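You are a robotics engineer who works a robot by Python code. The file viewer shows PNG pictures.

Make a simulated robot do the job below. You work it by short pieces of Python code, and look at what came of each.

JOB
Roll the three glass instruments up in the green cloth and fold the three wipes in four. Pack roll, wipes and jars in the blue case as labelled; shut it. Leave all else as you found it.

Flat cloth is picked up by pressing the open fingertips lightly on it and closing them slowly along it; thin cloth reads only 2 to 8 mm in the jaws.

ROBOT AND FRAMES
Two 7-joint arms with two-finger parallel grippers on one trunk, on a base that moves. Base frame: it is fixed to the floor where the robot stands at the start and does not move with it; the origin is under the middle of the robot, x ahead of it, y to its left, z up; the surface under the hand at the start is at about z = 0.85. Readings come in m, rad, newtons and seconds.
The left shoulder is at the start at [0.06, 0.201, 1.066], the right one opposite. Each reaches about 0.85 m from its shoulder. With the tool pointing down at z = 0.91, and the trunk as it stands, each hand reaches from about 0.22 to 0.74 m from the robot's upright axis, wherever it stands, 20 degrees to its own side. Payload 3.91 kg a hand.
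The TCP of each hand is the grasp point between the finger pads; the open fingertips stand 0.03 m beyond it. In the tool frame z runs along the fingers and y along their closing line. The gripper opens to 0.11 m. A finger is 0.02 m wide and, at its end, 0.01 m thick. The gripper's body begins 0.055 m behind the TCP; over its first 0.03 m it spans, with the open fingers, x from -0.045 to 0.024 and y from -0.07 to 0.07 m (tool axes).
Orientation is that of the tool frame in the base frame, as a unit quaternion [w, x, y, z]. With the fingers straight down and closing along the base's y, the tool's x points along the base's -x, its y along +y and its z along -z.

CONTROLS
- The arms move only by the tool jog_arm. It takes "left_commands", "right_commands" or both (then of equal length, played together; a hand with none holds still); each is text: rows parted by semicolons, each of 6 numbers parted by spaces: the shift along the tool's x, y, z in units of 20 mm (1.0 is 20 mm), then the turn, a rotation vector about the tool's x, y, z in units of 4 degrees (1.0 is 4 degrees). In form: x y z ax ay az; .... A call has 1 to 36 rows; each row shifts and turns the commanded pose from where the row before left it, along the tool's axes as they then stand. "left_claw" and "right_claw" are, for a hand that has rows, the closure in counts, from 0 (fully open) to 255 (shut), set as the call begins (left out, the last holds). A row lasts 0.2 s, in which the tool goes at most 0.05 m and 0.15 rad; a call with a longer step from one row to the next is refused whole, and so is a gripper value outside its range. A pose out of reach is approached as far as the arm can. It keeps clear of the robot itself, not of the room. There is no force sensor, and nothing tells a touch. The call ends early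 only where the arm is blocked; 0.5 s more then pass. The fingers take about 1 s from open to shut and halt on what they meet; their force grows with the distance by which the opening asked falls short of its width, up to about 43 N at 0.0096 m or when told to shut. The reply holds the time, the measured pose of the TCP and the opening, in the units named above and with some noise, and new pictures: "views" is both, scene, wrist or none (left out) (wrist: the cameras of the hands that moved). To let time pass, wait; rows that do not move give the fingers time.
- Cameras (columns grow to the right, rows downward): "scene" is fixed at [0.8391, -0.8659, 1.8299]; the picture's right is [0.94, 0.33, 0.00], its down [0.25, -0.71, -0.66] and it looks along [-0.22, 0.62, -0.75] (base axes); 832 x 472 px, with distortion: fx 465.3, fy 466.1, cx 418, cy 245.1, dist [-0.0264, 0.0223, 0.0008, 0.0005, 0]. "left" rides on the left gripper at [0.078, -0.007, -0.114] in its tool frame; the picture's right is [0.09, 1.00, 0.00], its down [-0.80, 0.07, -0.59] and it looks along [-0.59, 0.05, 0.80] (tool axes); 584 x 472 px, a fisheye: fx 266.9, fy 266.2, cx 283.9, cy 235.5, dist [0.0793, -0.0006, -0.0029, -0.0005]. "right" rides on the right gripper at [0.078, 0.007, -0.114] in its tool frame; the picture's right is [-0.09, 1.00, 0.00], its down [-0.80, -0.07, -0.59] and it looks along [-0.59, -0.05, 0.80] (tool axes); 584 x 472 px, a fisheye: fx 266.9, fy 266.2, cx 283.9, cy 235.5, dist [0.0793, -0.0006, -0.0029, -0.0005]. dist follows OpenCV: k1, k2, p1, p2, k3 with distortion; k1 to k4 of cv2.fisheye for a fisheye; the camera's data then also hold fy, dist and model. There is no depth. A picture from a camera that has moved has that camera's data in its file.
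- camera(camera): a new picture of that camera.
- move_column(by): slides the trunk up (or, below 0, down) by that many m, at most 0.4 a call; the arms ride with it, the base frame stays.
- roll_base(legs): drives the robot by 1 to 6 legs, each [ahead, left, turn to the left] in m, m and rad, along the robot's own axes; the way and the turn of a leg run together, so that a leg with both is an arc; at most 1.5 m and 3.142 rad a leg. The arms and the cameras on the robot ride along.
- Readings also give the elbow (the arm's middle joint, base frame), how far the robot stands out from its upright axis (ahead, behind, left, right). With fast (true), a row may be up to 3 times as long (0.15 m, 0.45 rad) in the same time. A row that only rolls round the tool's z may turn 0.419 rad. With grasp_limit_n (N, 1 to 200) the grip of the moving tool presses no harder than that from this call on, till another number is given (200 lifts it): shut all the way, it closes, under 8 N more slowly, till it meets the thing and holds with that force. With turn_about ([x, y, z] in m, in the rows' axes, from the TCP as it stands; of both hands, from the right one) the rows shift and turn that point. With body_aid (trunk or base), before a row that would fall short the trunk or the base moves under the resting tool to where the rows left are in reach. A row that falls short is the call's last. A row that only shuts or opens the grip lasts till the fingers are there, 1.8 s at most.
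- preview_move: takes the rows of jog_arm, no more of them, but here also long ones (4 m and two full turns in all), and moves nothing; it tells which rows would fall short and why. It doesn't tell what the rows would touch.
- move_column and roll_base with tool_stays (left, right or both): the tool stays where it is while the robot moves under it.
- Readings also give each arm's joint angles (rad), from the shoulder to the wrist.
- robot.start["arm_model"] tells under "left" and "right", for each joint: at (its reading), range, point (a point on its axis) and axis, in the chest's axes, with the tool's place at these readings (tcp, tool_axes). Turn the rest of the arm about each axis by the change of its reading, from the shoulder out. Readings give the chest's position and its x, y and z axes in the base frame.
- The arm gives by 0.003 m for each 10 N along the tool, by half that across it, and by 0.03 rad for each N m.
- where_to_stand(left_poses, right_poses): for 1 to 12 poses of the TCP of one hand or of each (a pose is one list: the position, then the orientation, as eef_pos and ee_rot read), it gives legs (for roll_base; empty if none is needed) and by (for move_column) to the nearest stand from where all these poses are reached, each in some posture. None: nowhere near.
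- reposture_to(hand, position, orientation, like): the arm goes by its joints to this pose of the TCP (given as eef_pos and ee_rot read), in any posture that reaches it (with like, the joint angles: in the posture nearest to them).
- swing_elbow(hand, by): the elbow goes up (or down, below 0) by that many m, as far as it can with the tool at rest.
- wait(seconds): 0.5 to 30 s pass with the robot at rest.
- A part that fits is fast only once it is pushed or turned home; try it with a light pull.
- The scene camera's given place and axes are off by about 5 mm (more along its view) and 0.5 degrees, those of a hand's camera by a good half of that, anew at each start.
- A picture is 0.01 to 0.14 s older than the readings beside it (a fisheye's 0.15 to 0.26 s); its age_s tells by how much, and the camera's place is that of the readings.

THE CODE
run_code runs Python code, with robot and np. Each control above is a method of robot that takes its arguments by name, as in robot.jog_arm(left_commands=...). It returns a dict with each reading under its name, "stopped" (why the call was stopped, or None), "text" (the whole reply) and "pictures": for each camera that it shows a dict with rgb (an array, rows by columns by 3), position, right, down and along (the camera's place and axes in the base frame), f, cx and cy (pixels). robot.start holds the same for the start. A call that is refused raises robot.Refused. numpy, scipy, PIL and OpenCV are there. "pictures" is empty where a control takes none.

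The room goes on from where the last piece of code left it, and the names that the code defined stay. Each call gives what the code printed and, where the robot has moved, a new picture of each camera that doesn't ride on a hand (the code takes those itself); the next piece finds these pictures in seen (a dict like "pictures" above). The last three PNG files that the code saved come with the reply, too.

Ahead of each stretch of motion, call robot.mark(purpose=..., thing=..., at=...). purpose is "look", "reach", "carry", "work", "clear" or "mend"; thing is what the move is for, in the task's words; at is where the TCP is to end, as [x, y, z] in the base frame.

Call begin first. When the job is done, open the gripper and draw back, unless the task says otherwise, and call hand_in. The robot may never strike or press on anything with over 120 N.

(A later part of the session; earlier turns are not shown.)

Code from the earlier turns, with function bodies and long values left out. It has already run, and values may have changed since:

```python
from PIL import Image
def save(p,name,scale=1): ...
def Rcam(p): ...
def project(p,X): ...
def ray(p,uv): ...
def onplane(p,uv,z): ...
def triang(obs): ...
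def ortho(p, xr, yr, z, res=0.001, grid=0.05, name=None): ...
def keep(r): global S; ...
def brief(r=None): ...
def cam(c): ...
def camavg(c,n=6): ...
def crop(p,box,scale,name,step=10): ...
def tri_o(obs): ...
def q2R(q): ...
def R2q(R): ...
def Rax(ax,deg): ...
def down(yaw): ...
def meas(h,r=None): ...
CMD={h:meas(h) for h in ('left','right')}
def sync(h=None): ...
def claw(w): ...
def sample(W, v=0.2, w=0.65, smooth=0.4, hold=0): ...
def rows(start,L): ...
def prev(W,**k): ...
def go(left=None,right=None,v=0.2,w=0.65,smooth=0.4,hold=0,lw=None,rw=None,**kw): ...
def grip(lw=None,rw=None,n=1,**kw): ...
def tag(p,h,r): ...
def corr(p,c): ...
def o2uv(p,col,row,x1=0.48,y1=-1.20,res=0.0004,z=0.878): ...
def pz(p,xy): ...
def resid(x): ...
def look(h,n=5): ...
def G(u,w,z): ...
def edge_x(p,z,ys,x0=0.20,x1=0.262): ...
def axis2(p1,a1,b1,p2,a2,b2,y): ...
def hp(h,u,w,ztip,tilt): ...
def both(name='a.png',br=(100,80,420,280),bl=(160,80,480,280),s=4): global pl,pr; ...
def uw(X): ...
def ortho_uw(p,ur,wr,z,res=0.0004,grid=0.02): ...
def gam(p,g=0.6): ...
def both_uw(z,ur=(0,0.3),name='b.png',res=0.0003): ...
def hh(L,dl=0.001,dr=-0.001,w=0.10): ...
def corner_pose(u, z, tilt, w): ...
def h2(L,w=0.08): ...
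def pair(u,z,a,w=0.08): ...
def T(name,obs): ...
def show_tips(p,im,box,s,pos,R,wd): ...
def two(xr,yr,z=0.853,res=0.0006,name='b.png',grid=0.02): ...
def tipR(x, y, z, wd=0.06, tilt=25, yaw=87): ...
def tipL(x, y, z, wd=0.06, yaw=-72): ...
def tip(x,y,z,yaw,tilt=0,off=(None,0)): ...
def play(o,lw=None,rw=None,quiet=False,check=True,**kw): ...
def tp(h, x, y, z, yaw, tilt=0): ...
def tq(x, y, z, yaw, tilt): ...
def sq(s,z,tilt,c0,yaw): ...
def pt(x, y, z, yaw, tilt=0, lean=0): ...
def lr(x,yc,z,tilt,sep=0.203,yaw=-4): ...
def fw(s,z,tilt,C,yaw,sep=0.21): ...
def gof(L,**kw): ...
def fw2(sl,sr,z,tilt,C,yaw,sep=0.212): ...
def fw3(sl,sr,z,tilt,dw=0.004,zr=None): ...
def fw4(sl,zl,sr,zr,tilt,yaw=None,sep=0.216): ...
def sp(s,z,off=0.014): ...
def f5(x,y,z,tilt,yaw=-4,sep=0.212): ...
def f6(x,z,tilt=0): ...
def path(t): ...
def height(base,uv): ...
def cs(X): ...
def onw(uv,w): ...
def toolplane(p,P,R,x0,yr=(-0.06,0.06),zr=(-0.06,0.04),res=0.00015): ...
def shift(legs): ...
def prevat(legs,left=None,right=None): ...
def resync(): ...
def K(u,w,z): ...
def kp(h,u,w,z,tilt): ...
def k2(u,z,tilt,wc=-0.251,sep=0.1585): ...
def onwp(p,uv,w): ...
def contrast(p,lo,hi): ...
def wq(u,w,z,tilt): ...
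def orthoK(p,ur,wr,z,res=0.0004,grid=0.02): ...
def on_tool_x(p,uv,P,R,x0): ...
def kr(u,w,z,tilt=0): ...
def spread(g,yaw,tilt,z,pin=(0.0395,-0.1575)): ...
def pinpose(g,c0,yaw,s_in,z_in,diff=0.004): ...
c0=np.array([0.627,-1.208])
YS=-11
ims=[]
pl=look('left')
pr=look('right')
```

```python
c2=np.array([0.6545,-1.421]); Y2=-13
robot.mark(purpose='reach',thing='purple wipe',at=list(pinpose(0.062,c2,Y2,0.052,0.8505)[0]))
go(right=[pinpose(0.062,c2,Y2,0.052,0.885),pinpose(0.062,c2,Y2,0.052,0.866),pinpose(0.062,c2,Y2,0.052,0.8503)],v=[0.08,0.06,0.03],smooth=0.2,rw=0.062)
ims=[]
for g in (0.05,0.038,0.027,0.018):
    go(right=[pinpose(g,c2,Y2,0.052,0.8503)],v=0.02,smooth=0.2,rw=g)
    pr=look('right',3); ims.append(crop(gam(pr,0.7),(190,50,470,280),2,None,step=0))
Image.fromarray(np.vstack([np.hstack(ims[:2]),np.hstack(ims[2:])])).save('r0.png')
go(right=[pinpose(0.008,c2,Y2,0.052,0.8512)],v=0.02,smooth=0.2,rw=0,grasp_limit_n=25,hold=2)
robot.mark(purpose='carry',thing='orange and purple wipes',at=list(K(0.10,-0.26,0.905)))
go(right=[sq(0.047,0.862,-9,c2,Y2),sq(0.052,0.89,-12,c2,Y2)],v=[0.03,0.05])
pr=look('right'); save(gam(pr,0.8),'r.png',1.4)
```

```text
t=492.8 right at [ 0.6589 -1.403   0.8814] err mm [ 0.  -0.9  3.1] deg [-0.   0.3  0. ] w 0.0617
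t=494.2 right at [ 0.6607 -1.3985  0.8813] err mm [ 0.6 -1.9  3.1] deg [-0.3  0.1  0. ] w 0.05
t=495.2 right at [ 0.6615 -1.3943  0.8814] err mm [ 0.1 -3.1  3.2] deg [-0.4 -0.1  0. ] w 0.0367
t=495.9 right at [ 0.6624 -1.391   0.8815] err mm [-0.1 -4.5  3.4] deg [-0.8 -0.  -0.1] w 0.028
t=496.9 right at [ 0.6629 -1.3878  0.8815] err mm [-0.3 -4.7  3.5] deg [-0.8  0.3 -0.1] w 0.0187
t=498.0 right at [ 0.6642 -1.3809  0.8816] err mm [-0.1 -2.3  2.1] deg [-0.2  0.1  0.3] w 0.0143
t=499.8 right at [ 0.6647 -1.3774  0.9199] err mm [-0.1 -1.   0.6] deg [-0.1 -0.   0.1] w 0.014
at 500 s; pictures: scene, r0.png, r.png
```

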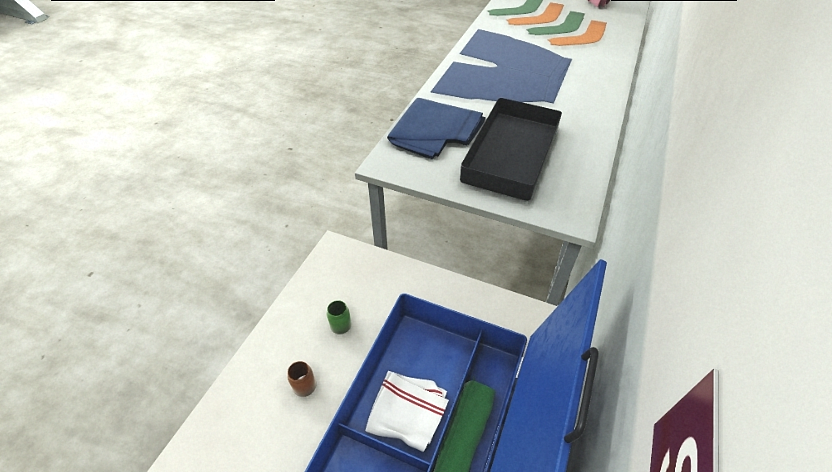

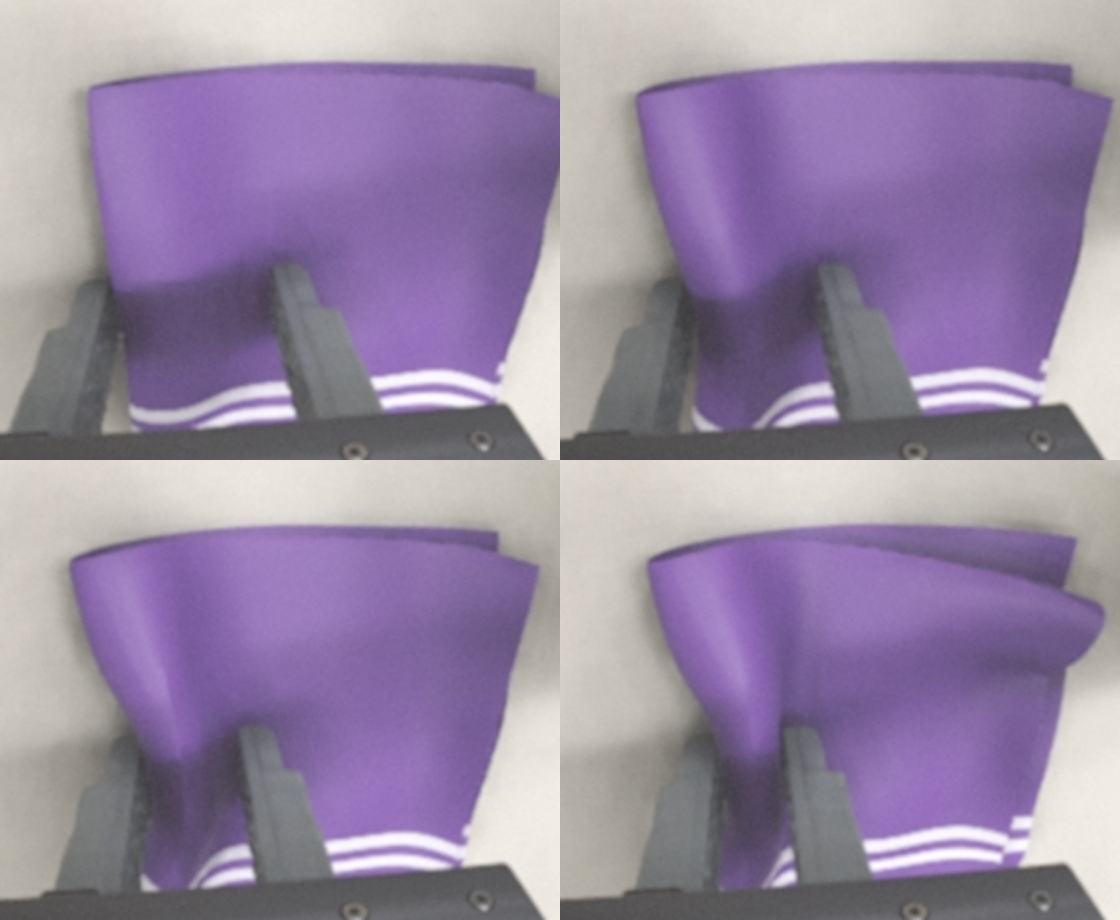

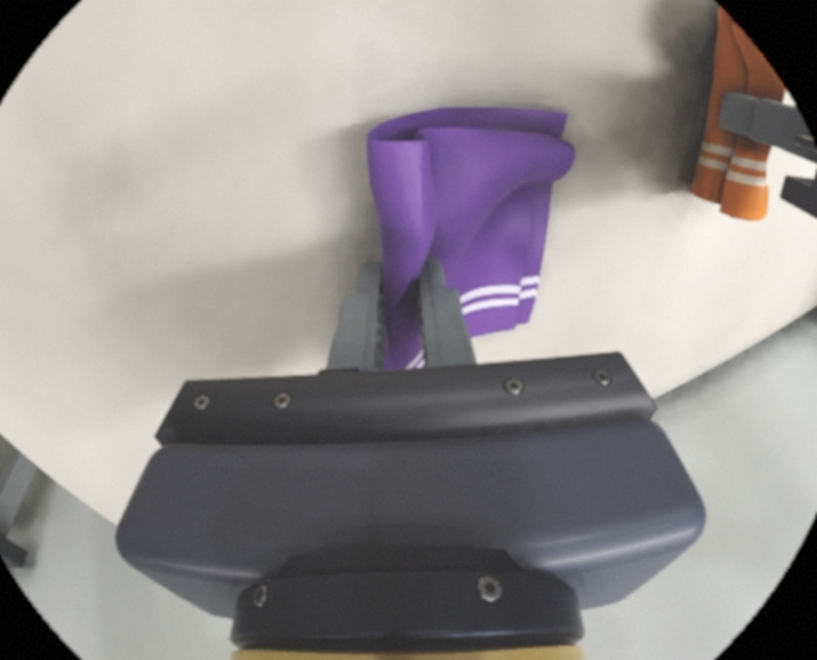

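```python
go(left=[sq(0.075,0.945,-18,c0,YS),sq(0.10,1.02,-22,c0,YS),tq(0.635,-1.07,1.085,-4,-25)],
   right=[sq(0.07,0.945,-18,c2,Y2),sq(0.075,1.02,-22,c2,Y2),tq(0.645,-1.39,1.085,-4,-25)],v=[0.07,0.1,0.12])
keep(robot.roll_base(legs=[[0.0,0.69,0]])); resync(); brief()
pl=look('left'); pr=look('right'); save(pl,'l.png',1.4); save(gam(pr,0.8),'r.png',1.4)
ps2=camavg('scene',8); crop(gam(ps2,0.8),(320,270,480,472),5,'c0.png');
```

```text
t=503.8 left at [ 0.6343 -1.084   1.1136] err mm [ 0.2 -1.4  1.4] deg [0.2 0.3 0.1] w 0.0075
t=503.8 right at [ 0.644  -1.4033  1.1132] err mm [-0.1 -0.7  1. ] deg [0.1 0.2 0. ] w 0.0037
stopped None | clock 507.8 | left_eef_pos [0.6799, -0.3732, 1.1137] | left_ee_rot [0.004, 0.031, 0.975, 0.218] | left_gripper_width 0.0075 | right_eef_pos [0.6915, -0.6924, 1.1131] | right_ee_rot [0.005, 0.031, 0.976, 0.217] | right_gripper_width 0.0037 | robot x, y, heading [0.118, -0.4907, -0.062] | trunk travel left (down, up) [-0.579, 0.011] |
at 509 s; pictures: scene, l.png, r.png, c0.png
```

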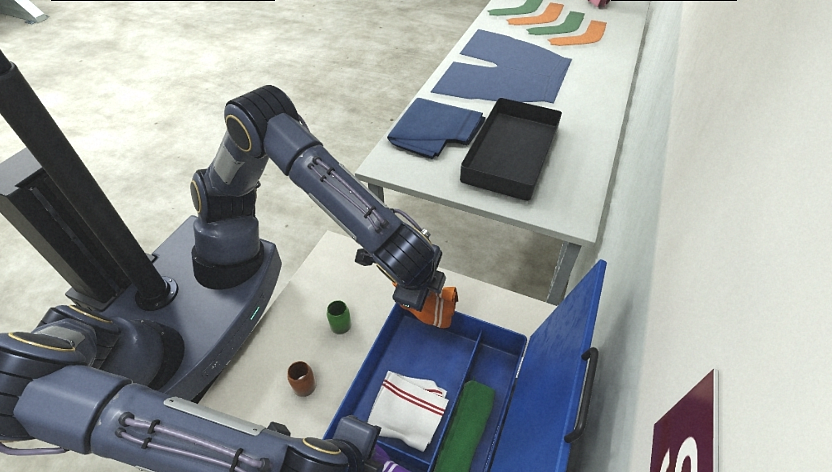

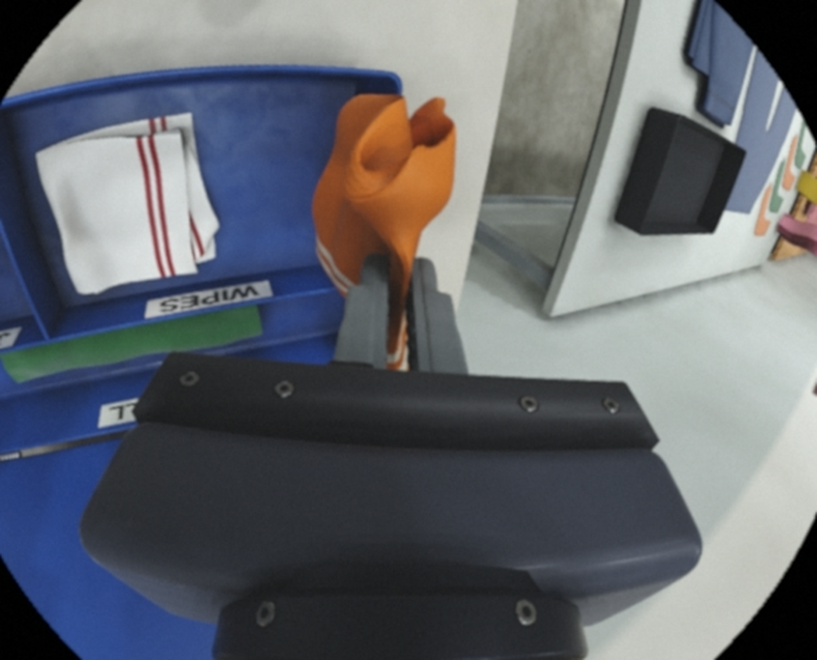

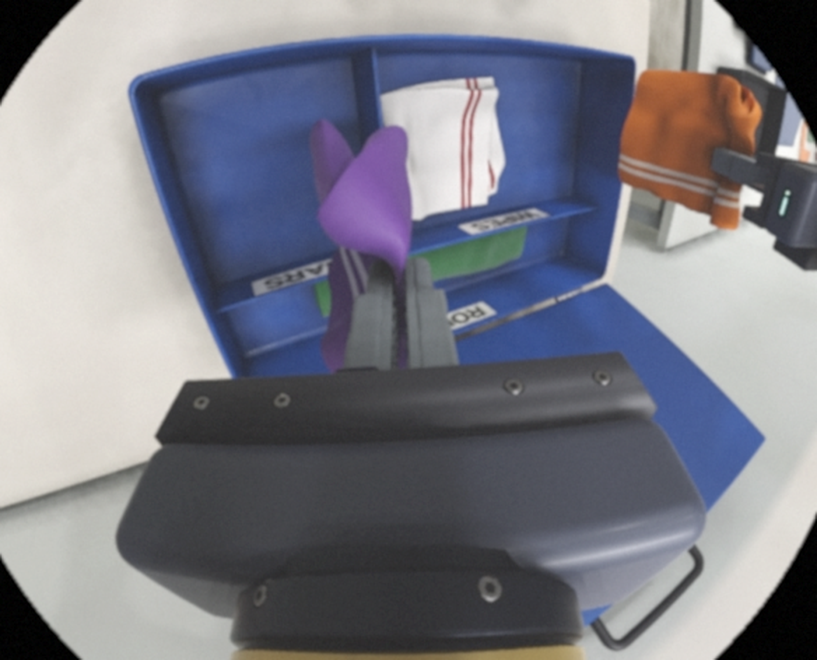

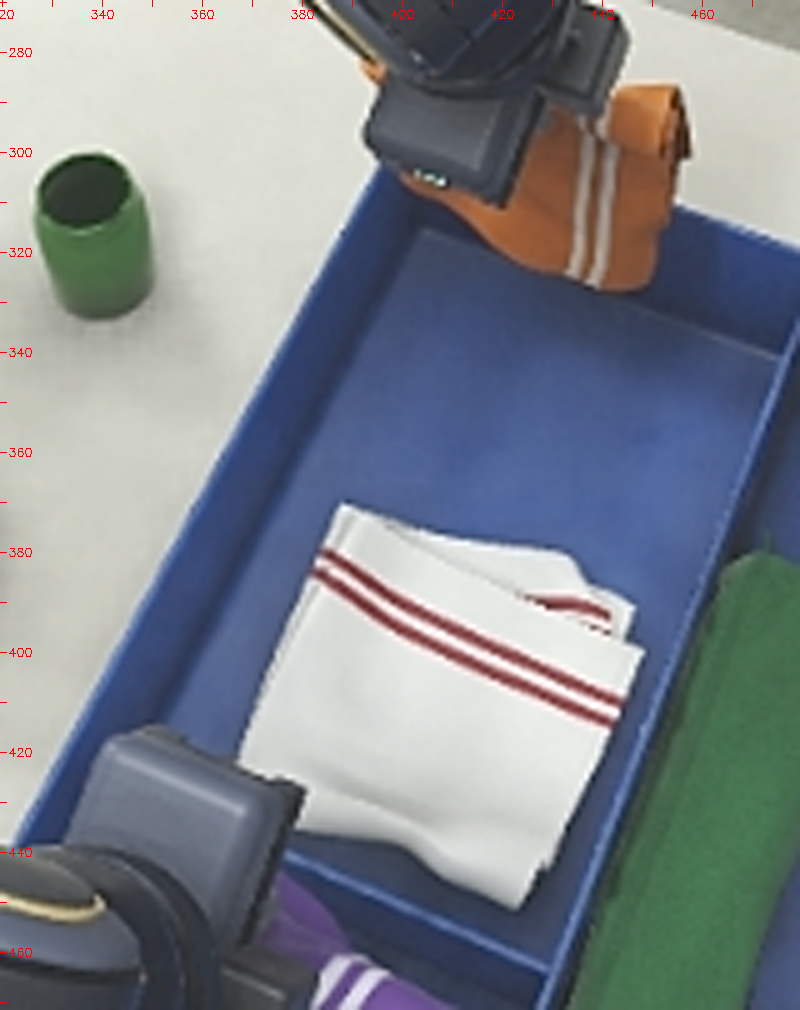

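```python
X,e=triang([(pr,(620/1.4,166/1.4)),(ps2,(436.5,326.5))]); print('orange stripe end',cs(X),e,project(pl,X)*1.4)
for h in CMD: print(h,cs(CMD[h][0]+0.03*CMD[h][1][:,2]))
crop(gam(pr,0.7),(430,35,570,185),6,'c1.png'); crop(gam(pr,0.55),(205,70,325,280),5,'c2.png'); crop(gam(pl,0.7),(210,50,340,270),5,'c3.png');
```

```text
orange stripe end [[ 0.1134 -0.0748  0.9801]] [array([ 1.8, -1.7]), array([1. , 1.5])] [[314.82107804 245.88752321]]
left [[ 0.0838 -0.0657  1.0866]]
right [[ 0.1158 -0.3835  1.0859]]
at 509 s; pictures: c1.png, c2.png, c3.png
```

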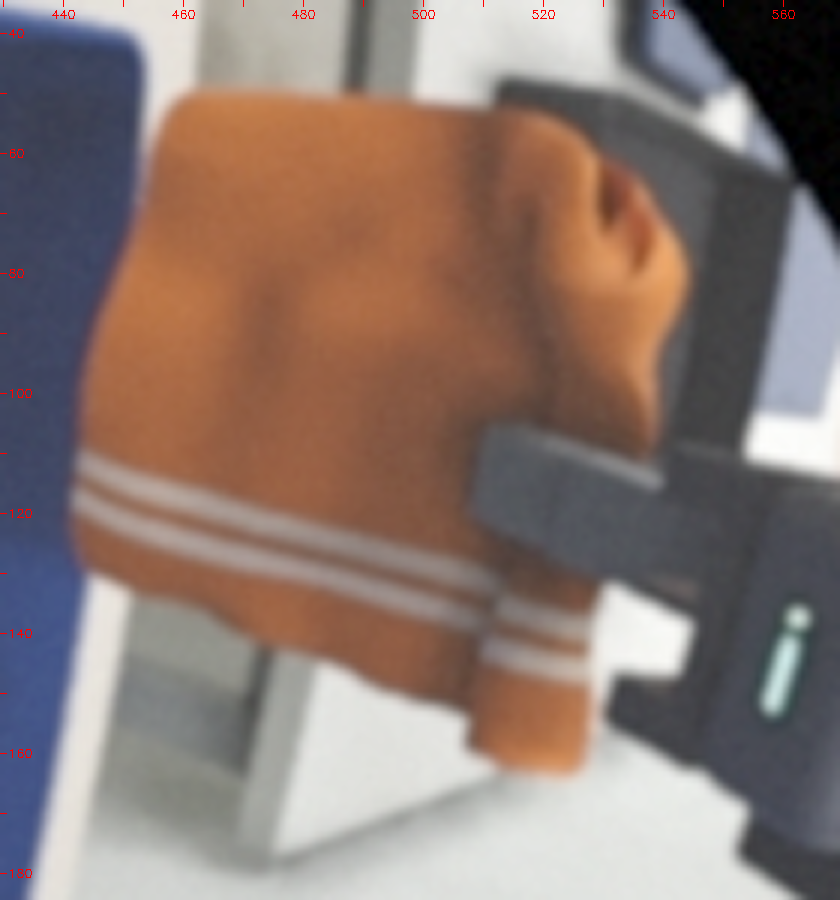

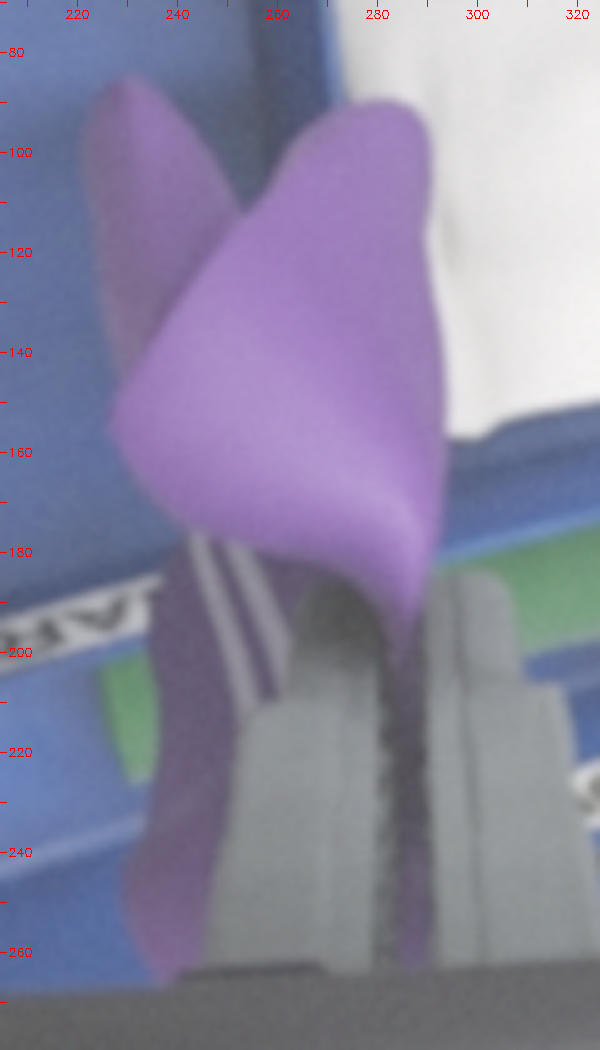

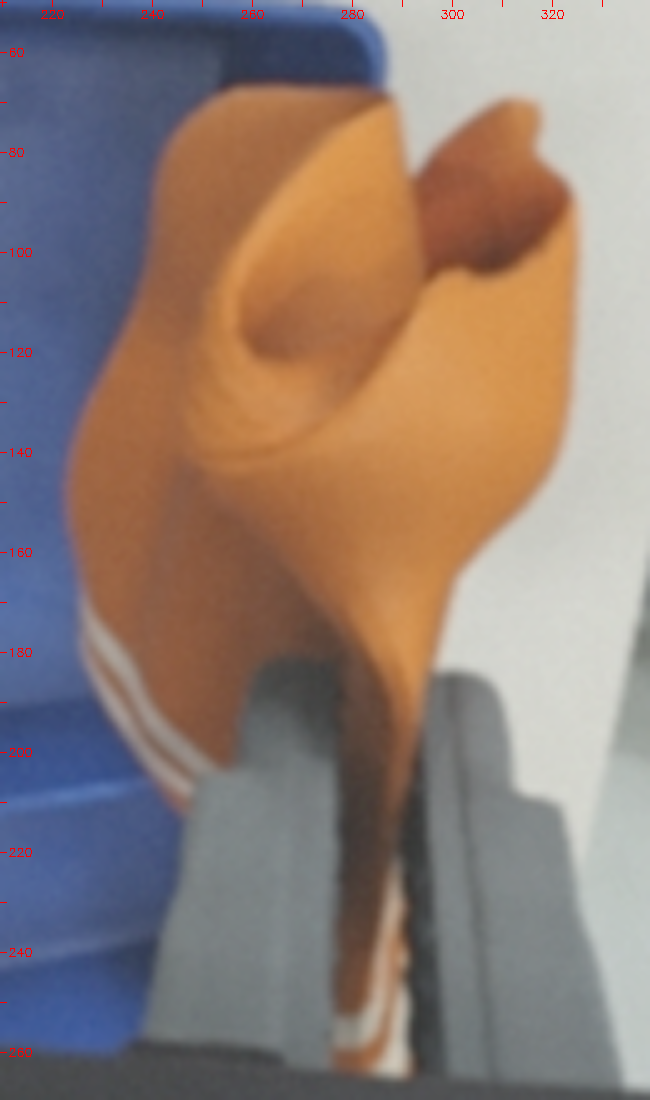

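```python
robot.mark(purpose='carry',thing='orange wipe',at=list(wq(0.103,-0.12,0.872,-35)[0]))
go(left=[wq(0.10,-0.065,1.03,-38),wq(0.103,-0.055,0.985,-42),wq(0.103,-0.05,0.962,-42)],v=[0.1,0.07,0.04])
pl=look('left'); pr=look('right'); save(gam(pl,0.8),'l.png',1.4); crop(gam(pr,0.7),(370,30,570,230),4,'c1.png');
```

```text
t=511.4 left at [ 0.699  -0.3661  0.9845] err mm [-0.4 -0.   0.2] deg [-0.2 -0.  -0.1] w 0.0075
at 512 s; pictures: scene, l.png, c1.png
```

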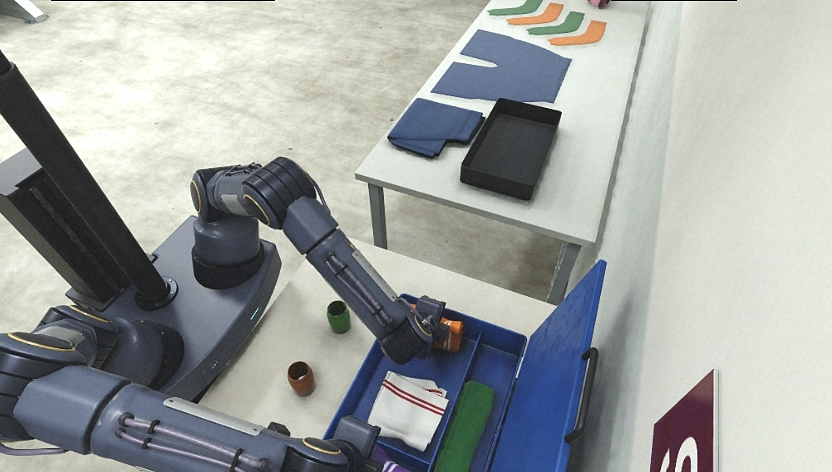

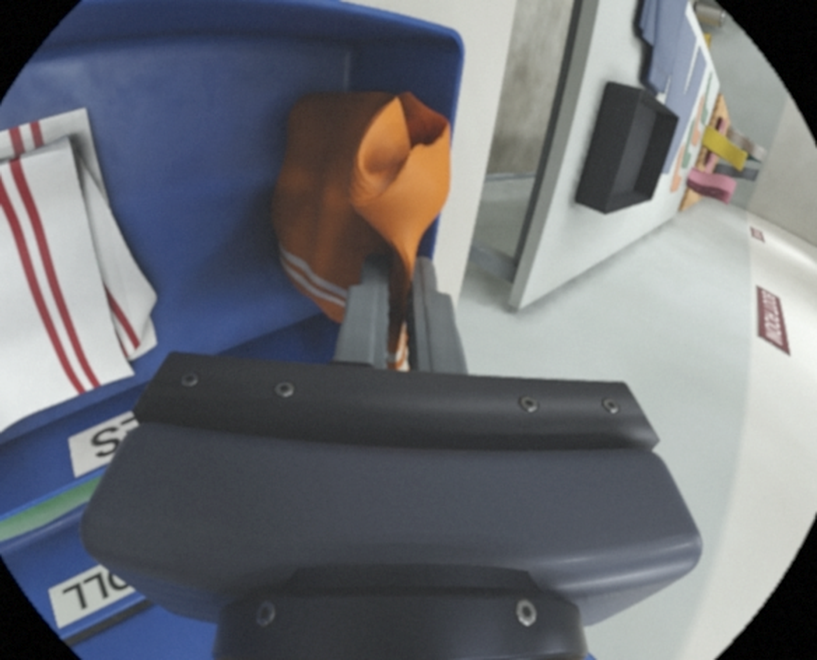

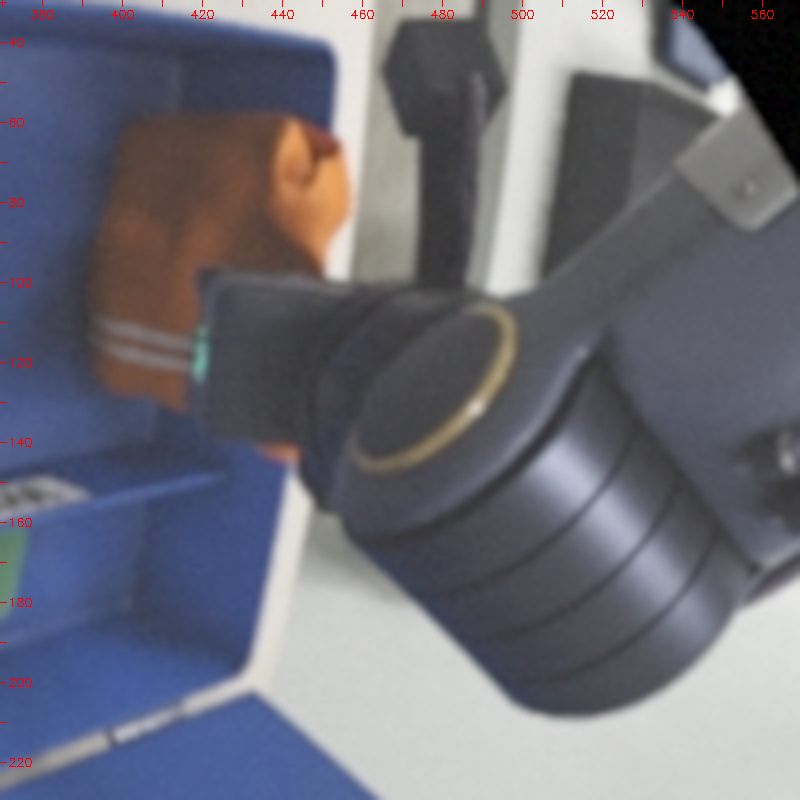

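```python
X,e=triang([(pl,(281/1.4,254/1.4)),(pr,(392.5,112))]); print(cs(X),e)
go(left=[wq(0.103,-0.07,0.956,-42),wq(0.103,-0.098,0.943,-42),wq(0.103,-0.125,0.922,-42),wq(0.103,-0.143,0.897,-40)],v=0.045)
pl=look('left'); pr=look('right'); save(gam(pl,0.8),'l.png',1.4)
ps2=camavg('scene',8); crop(gam(ps2,0.8),(360,290,490,420),7,'c0.png');
```

```text
[[ 0.133  -0.0533  0.8524]] [array([-1.3, -1.5]), array([0.6, 0.8])]
t=515.4 left at [ 0.6937 -0.4585  0.9194] err mm [ 0.2 -0.4 -0.6] deg [ 0.1 -0.  -0. ] w 0.0075
at 515 s; pictures: scene, l.png, c0.png
```

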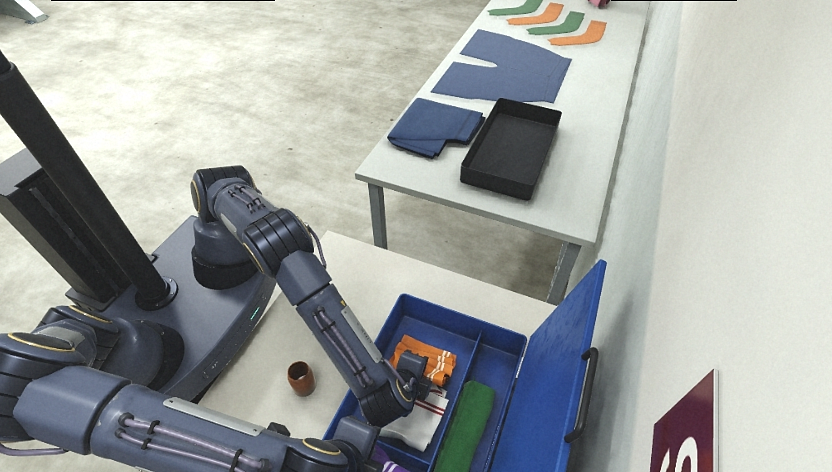

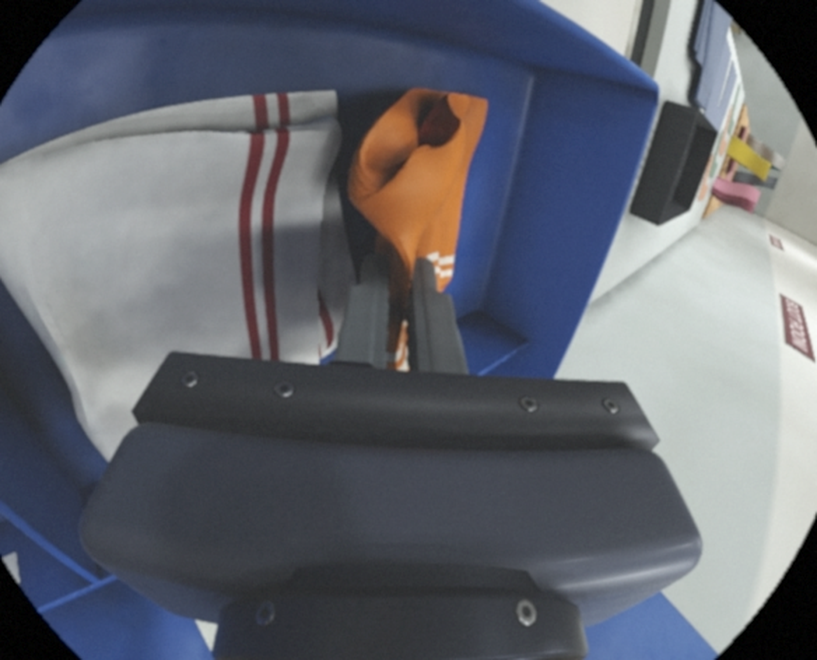

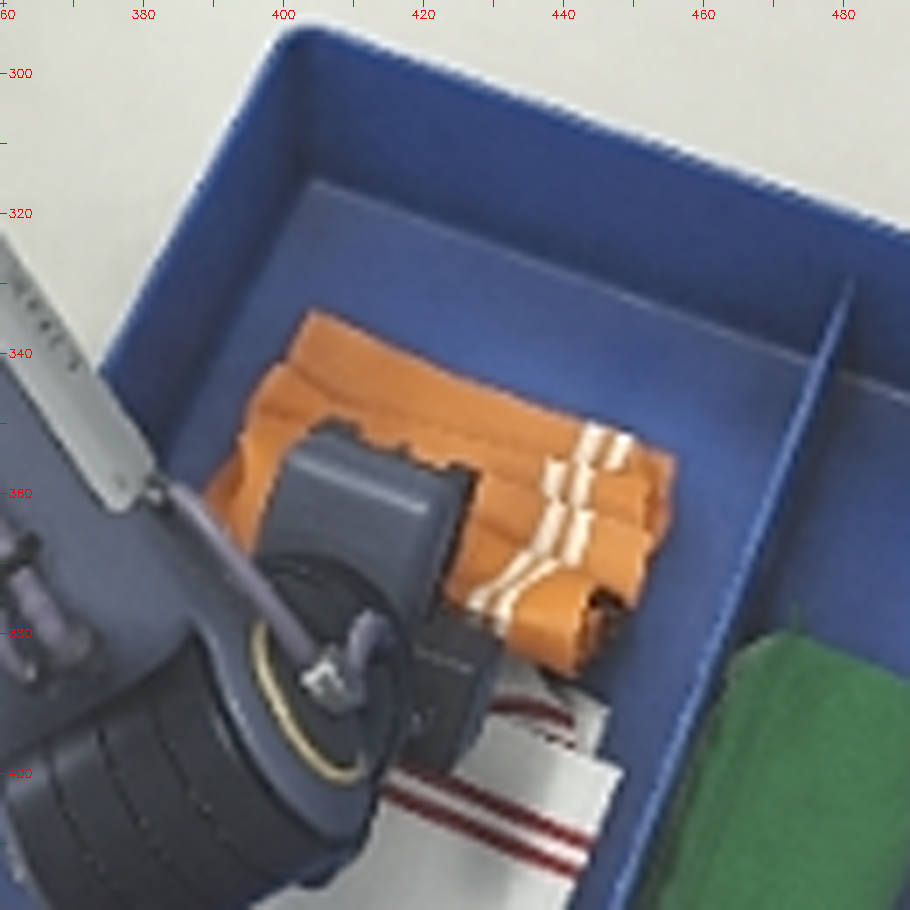

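```python
Image.fromarray(np.hstack([orthoK(gam(ps2,0.8),(0,0.2),(-0.2,0.0),0.858,0.0003),orthoK(gam(pl,0.8),(0,0.2),(-0.2,0.0),0.858,0.0003)])).save('b.png')
crop(gam(pl,0.7),(235,50,365,270),5,'c3.png');
```

```text
at 515 s; pictures: b.png, c3.png
```

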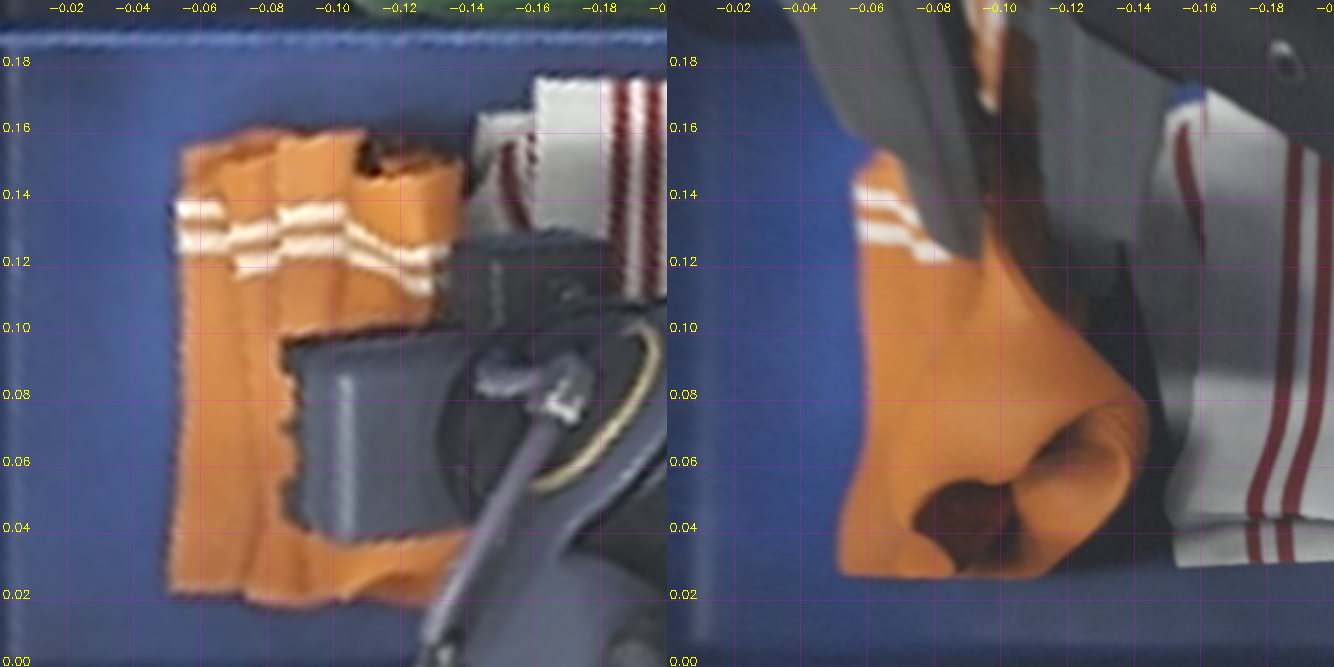

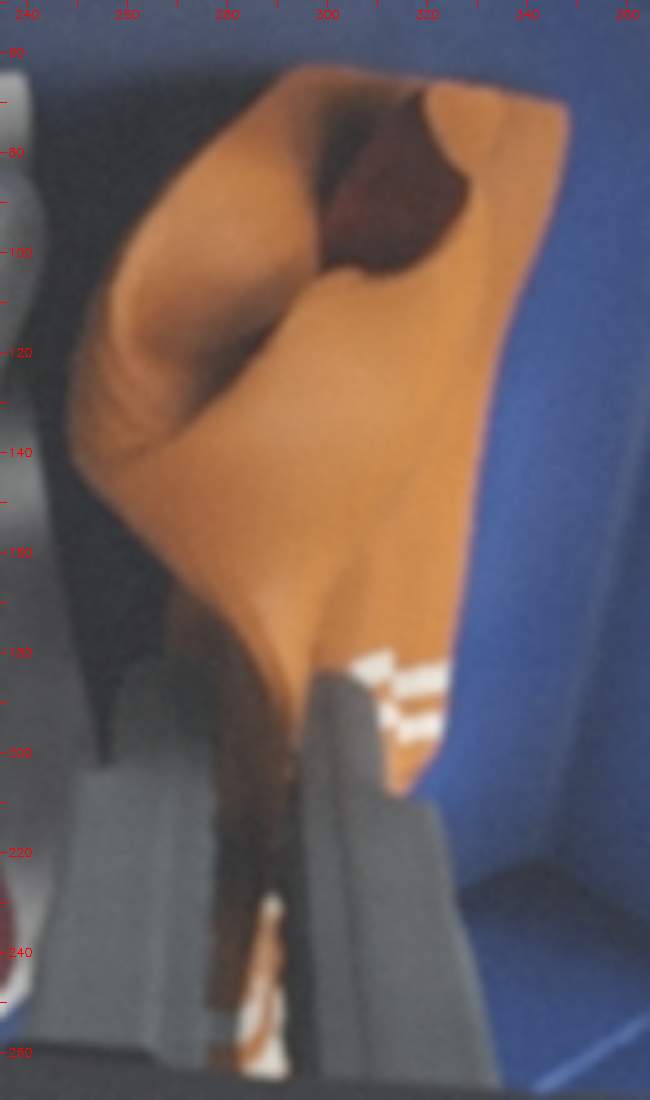

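```python
go(left=[wq(0.105,-0.146,0.879,-36),wq(0.107,-0.135,0.874,-32),wq(0.108,-0.098,0.873,-30)],v=0.035,w=0.3)
ps2=camavg('scene',8); pl=look('left'); a=np.hstack([orthoK(gam(ps2,0.8),(0,0.2),(-0.18,0.02),0.858,0.0004),orthoK(gam(pl,0.8),(0,0.2),(-0.18,0.02),0.858,0.0004)])
Image.fromarray(a).save('b.png'); save(gam(pl,0.8),'l.png',1.4)
```

```text
t=518.2 left at [ 0.7018 -0.4099  0.8988] err mm [ 0.2 -0.7 -0.2] deg [0.  0.  0.1] w 0.0075
at 518 s; pictures: scene, b.png, l.png
```

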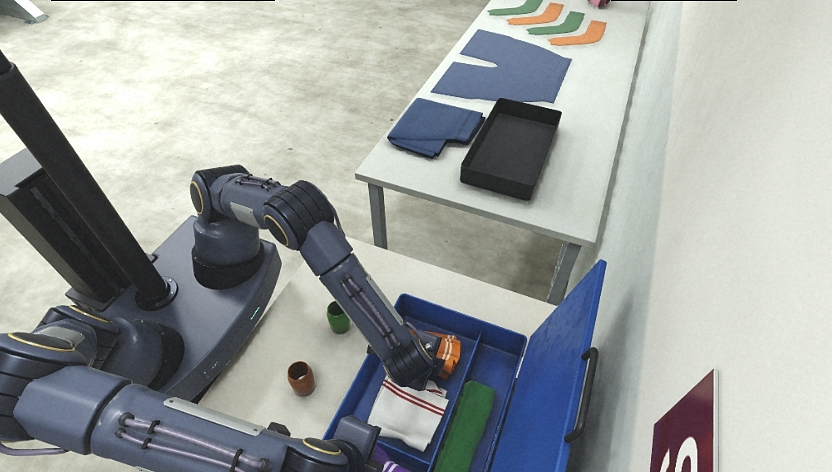

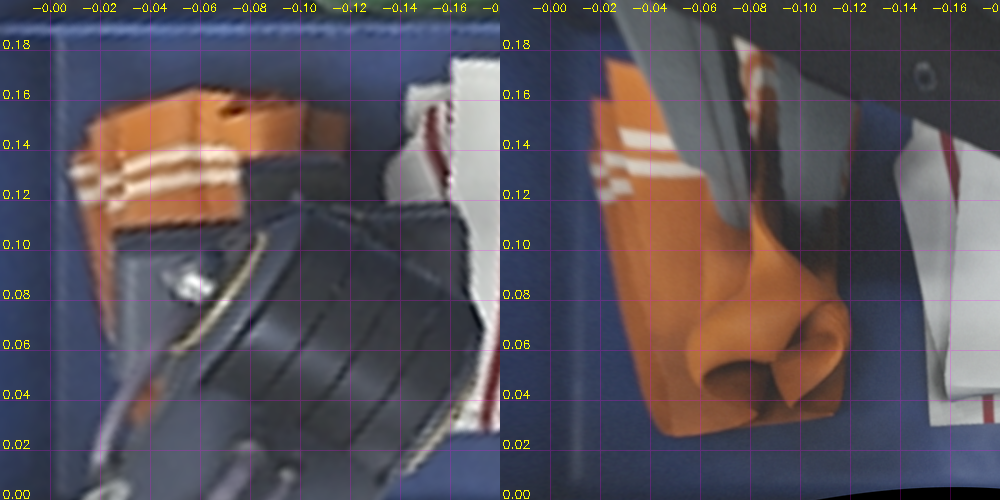

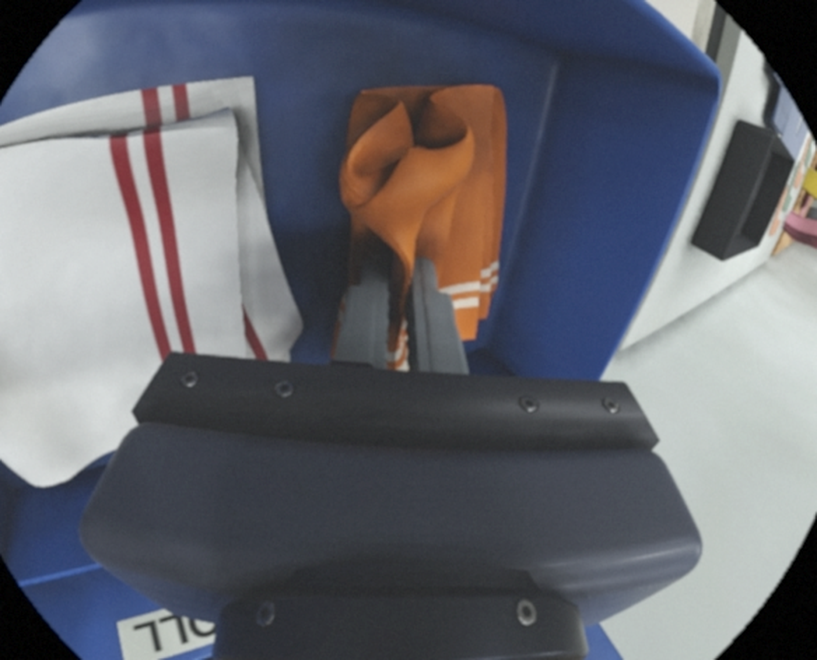

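```python
robot.mark(purpose='clear',thing='orange wipe',at=list(wq(0.108,-0.14,0.95,0)[0]))
go(left=[wq(0.108,-0.11,0.877,-24)],v=0.03,w=0.3,lw=0.03,hold=1)
pl=look('left'); save(gam(pl,0.8),'l.png',1.4)
ps2=camavg('scene',8); Image.fromarray(np.hstack([orthoK(gam(ps2,0.8),(0,0.2),(-0.2,0.02),0.858,0.0004),orthoK(gam(pl,0.8),(0,0.2),(-0.2,0.02),0.858,0.0004)])).save('b.png')
```

```text
t=519.2 left at [ 0.701  -0.4185  0.9036] err mm [-0.  -0.1 -0.8] deg [ 0.1 -0.1  0. ] w 0.0305
at 519 s; pictures: scene, l.png, b.png
```

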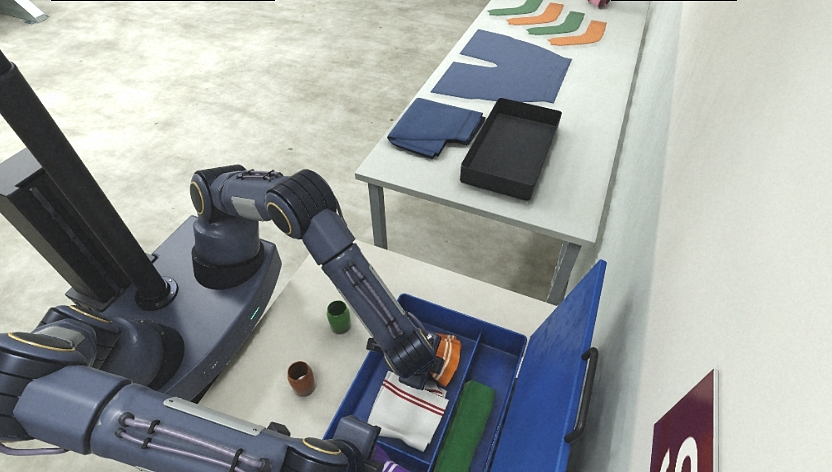

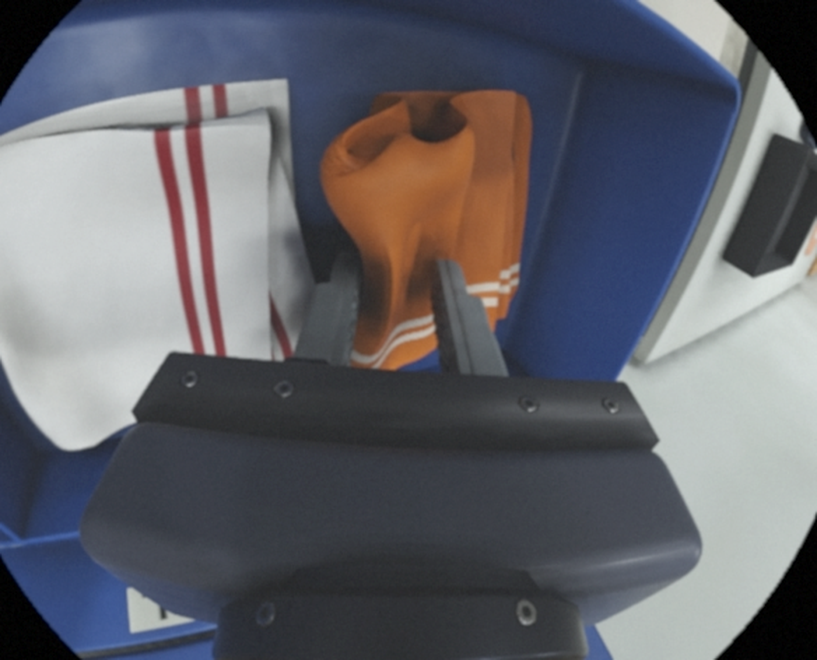

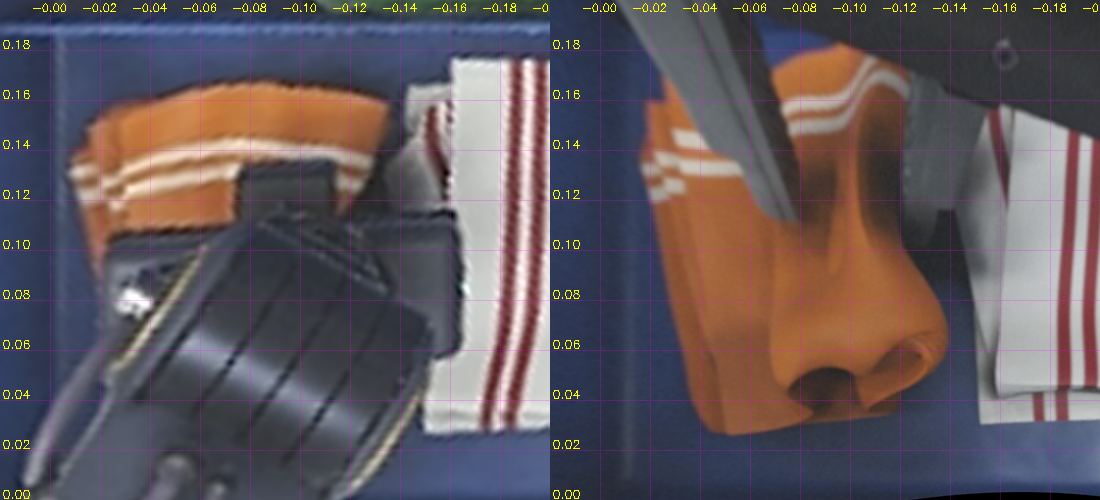

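```python
go(left=[wq(0.10,-0.135,0.884,-6),wq(0.095,-0.165,0.888,4),wq(0.095,-0.165,0.92,2),wq(0.095,-0.10,0.97,0)],v=[0.04,0.04,0.08,0.12],w=0.45,quiet=True)
pl=look('left'); crop(gam(pl,0.8),(170,40,420,240),4,'l.png')
ps2=camavg('scene',8); Image.fromarray(np.hstack([orthoK(gam(ps2,0.8),(0,0.2),(-0.22,0.02),0.858,0.0004),orthoK(gam(pl,0.8),(0,0.2),(-0.22,0.02),0.858,0.0004)])).save('b.png')
```

```text
at 523 s; pictures: scene, l.png, b.png
```

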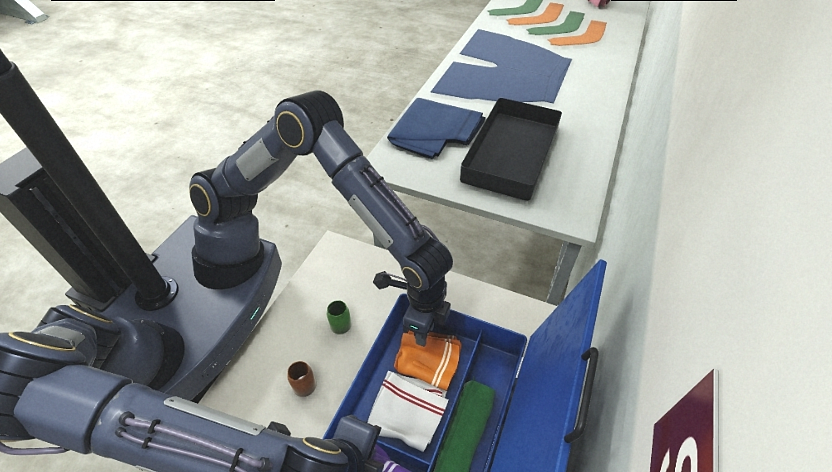

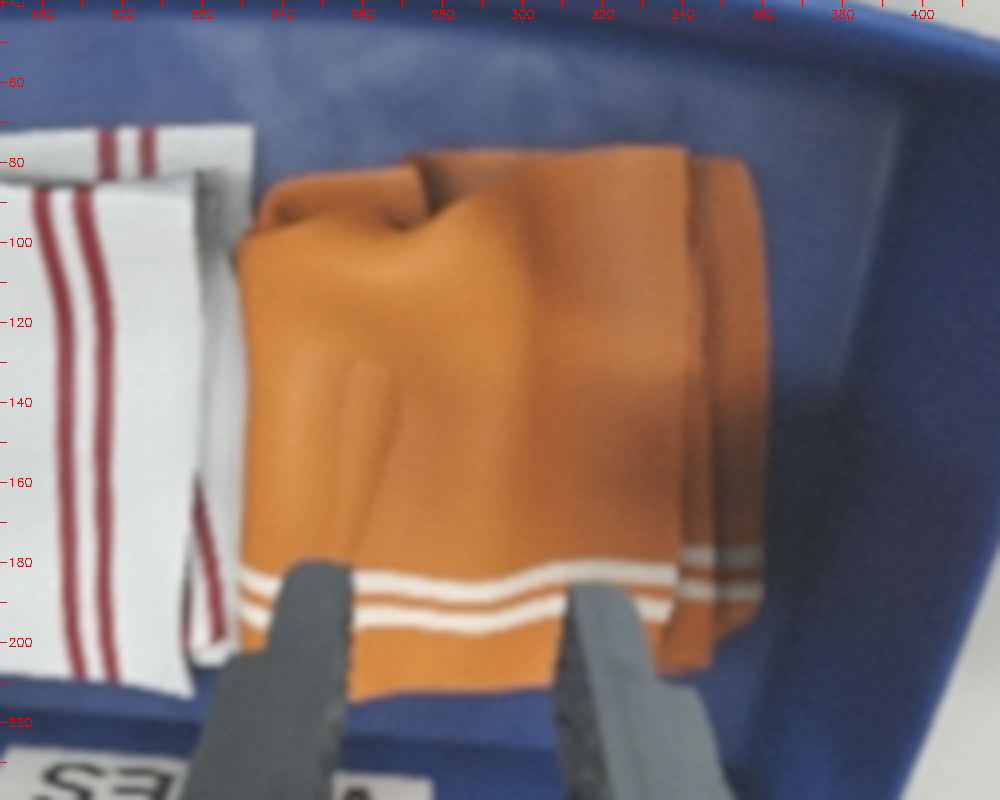

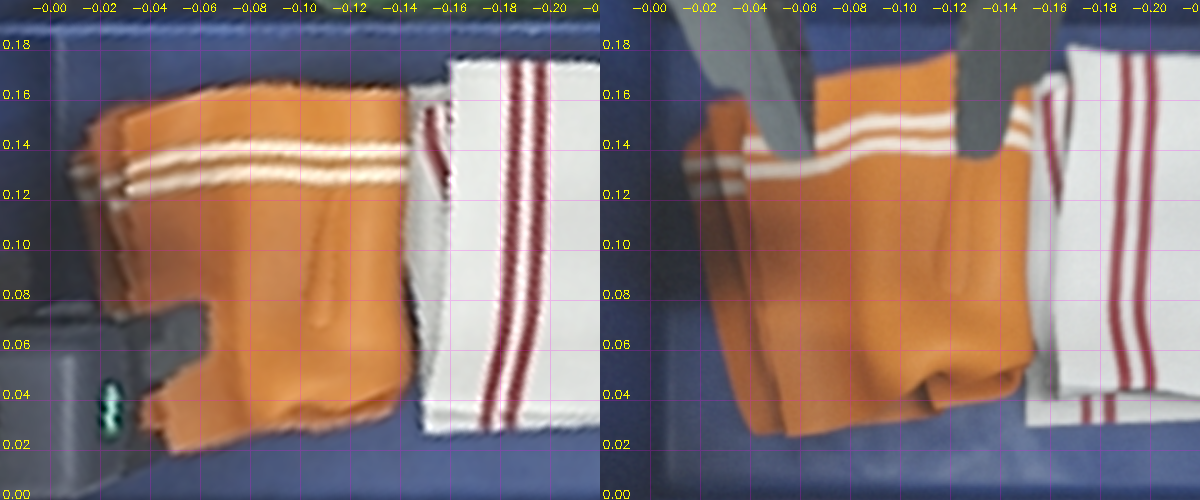

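```python
def spreadw(g,z,yaw=4,pin=(0.060,-0.137)):
    d=np.array([-np.sin(np.radians(yaw)),np.cos(np.radians(yaw))]); c=np.array(pin)+d*(g/2+0.005)
    return (K(c[0],c[1],z+0.03),down(-3.65+yaw))
robot.mark(purpose='mend',thing='orange wipe',at=list(spreadw(0.092,0.857)[0]))
go(left=[spreadw(0.066,0.905),spreadw(0.066,0.875),spreadw(0.066,0.8565)],v=[0.1,0.07,0.03],lw=0.066,grasp_limit_n=25)
pl=look('left',3); ims=[crop(gam(pl,0.8),(130,90,450,280),3,None)]
for g in (0.08,0.093):
    go(left=[spreadw(g,0.8565)],v=0.02,smooth=0.2,lw=g)
pl=look('left',3); ims.append(crop(gam(pl,0.8),(130,90,450,280),3,None))
Image.fromarray(np.vstack(ims)).save('l.png')
ps2=camavg('scene',8); Image.fromarray(np.hstack([orthoK(gam(ps2,0.8),(0,0.2),(-0.22,0.02),0.858,0.0004),orthoK(gam(pl,0.8),(0,0.2),(-0.22,0.02),0.858,0.0004)])).save('b.png')
```

```text
t=525.1 left at [ 0.6526 -0.392   0.8903] err mm [0.6 0.1 3.8] deg [-0.3 -0.2  0.1] w 0.0655
t=525.9 left at [ 0.6526 -0.3883  0.8894] err mm [ 0.7 -3.2  2.9] deg [ 0.  -0.1  0.1] w 0.0793
t=526.8 left at [ 0.652  -0.3797  0.8887] err mm [ 0.1 -1.1  2.2] deg [ 0.1 -0.2 -0. ] w 0.093
at 527 s; pictures: scene, l.png, b.png
```

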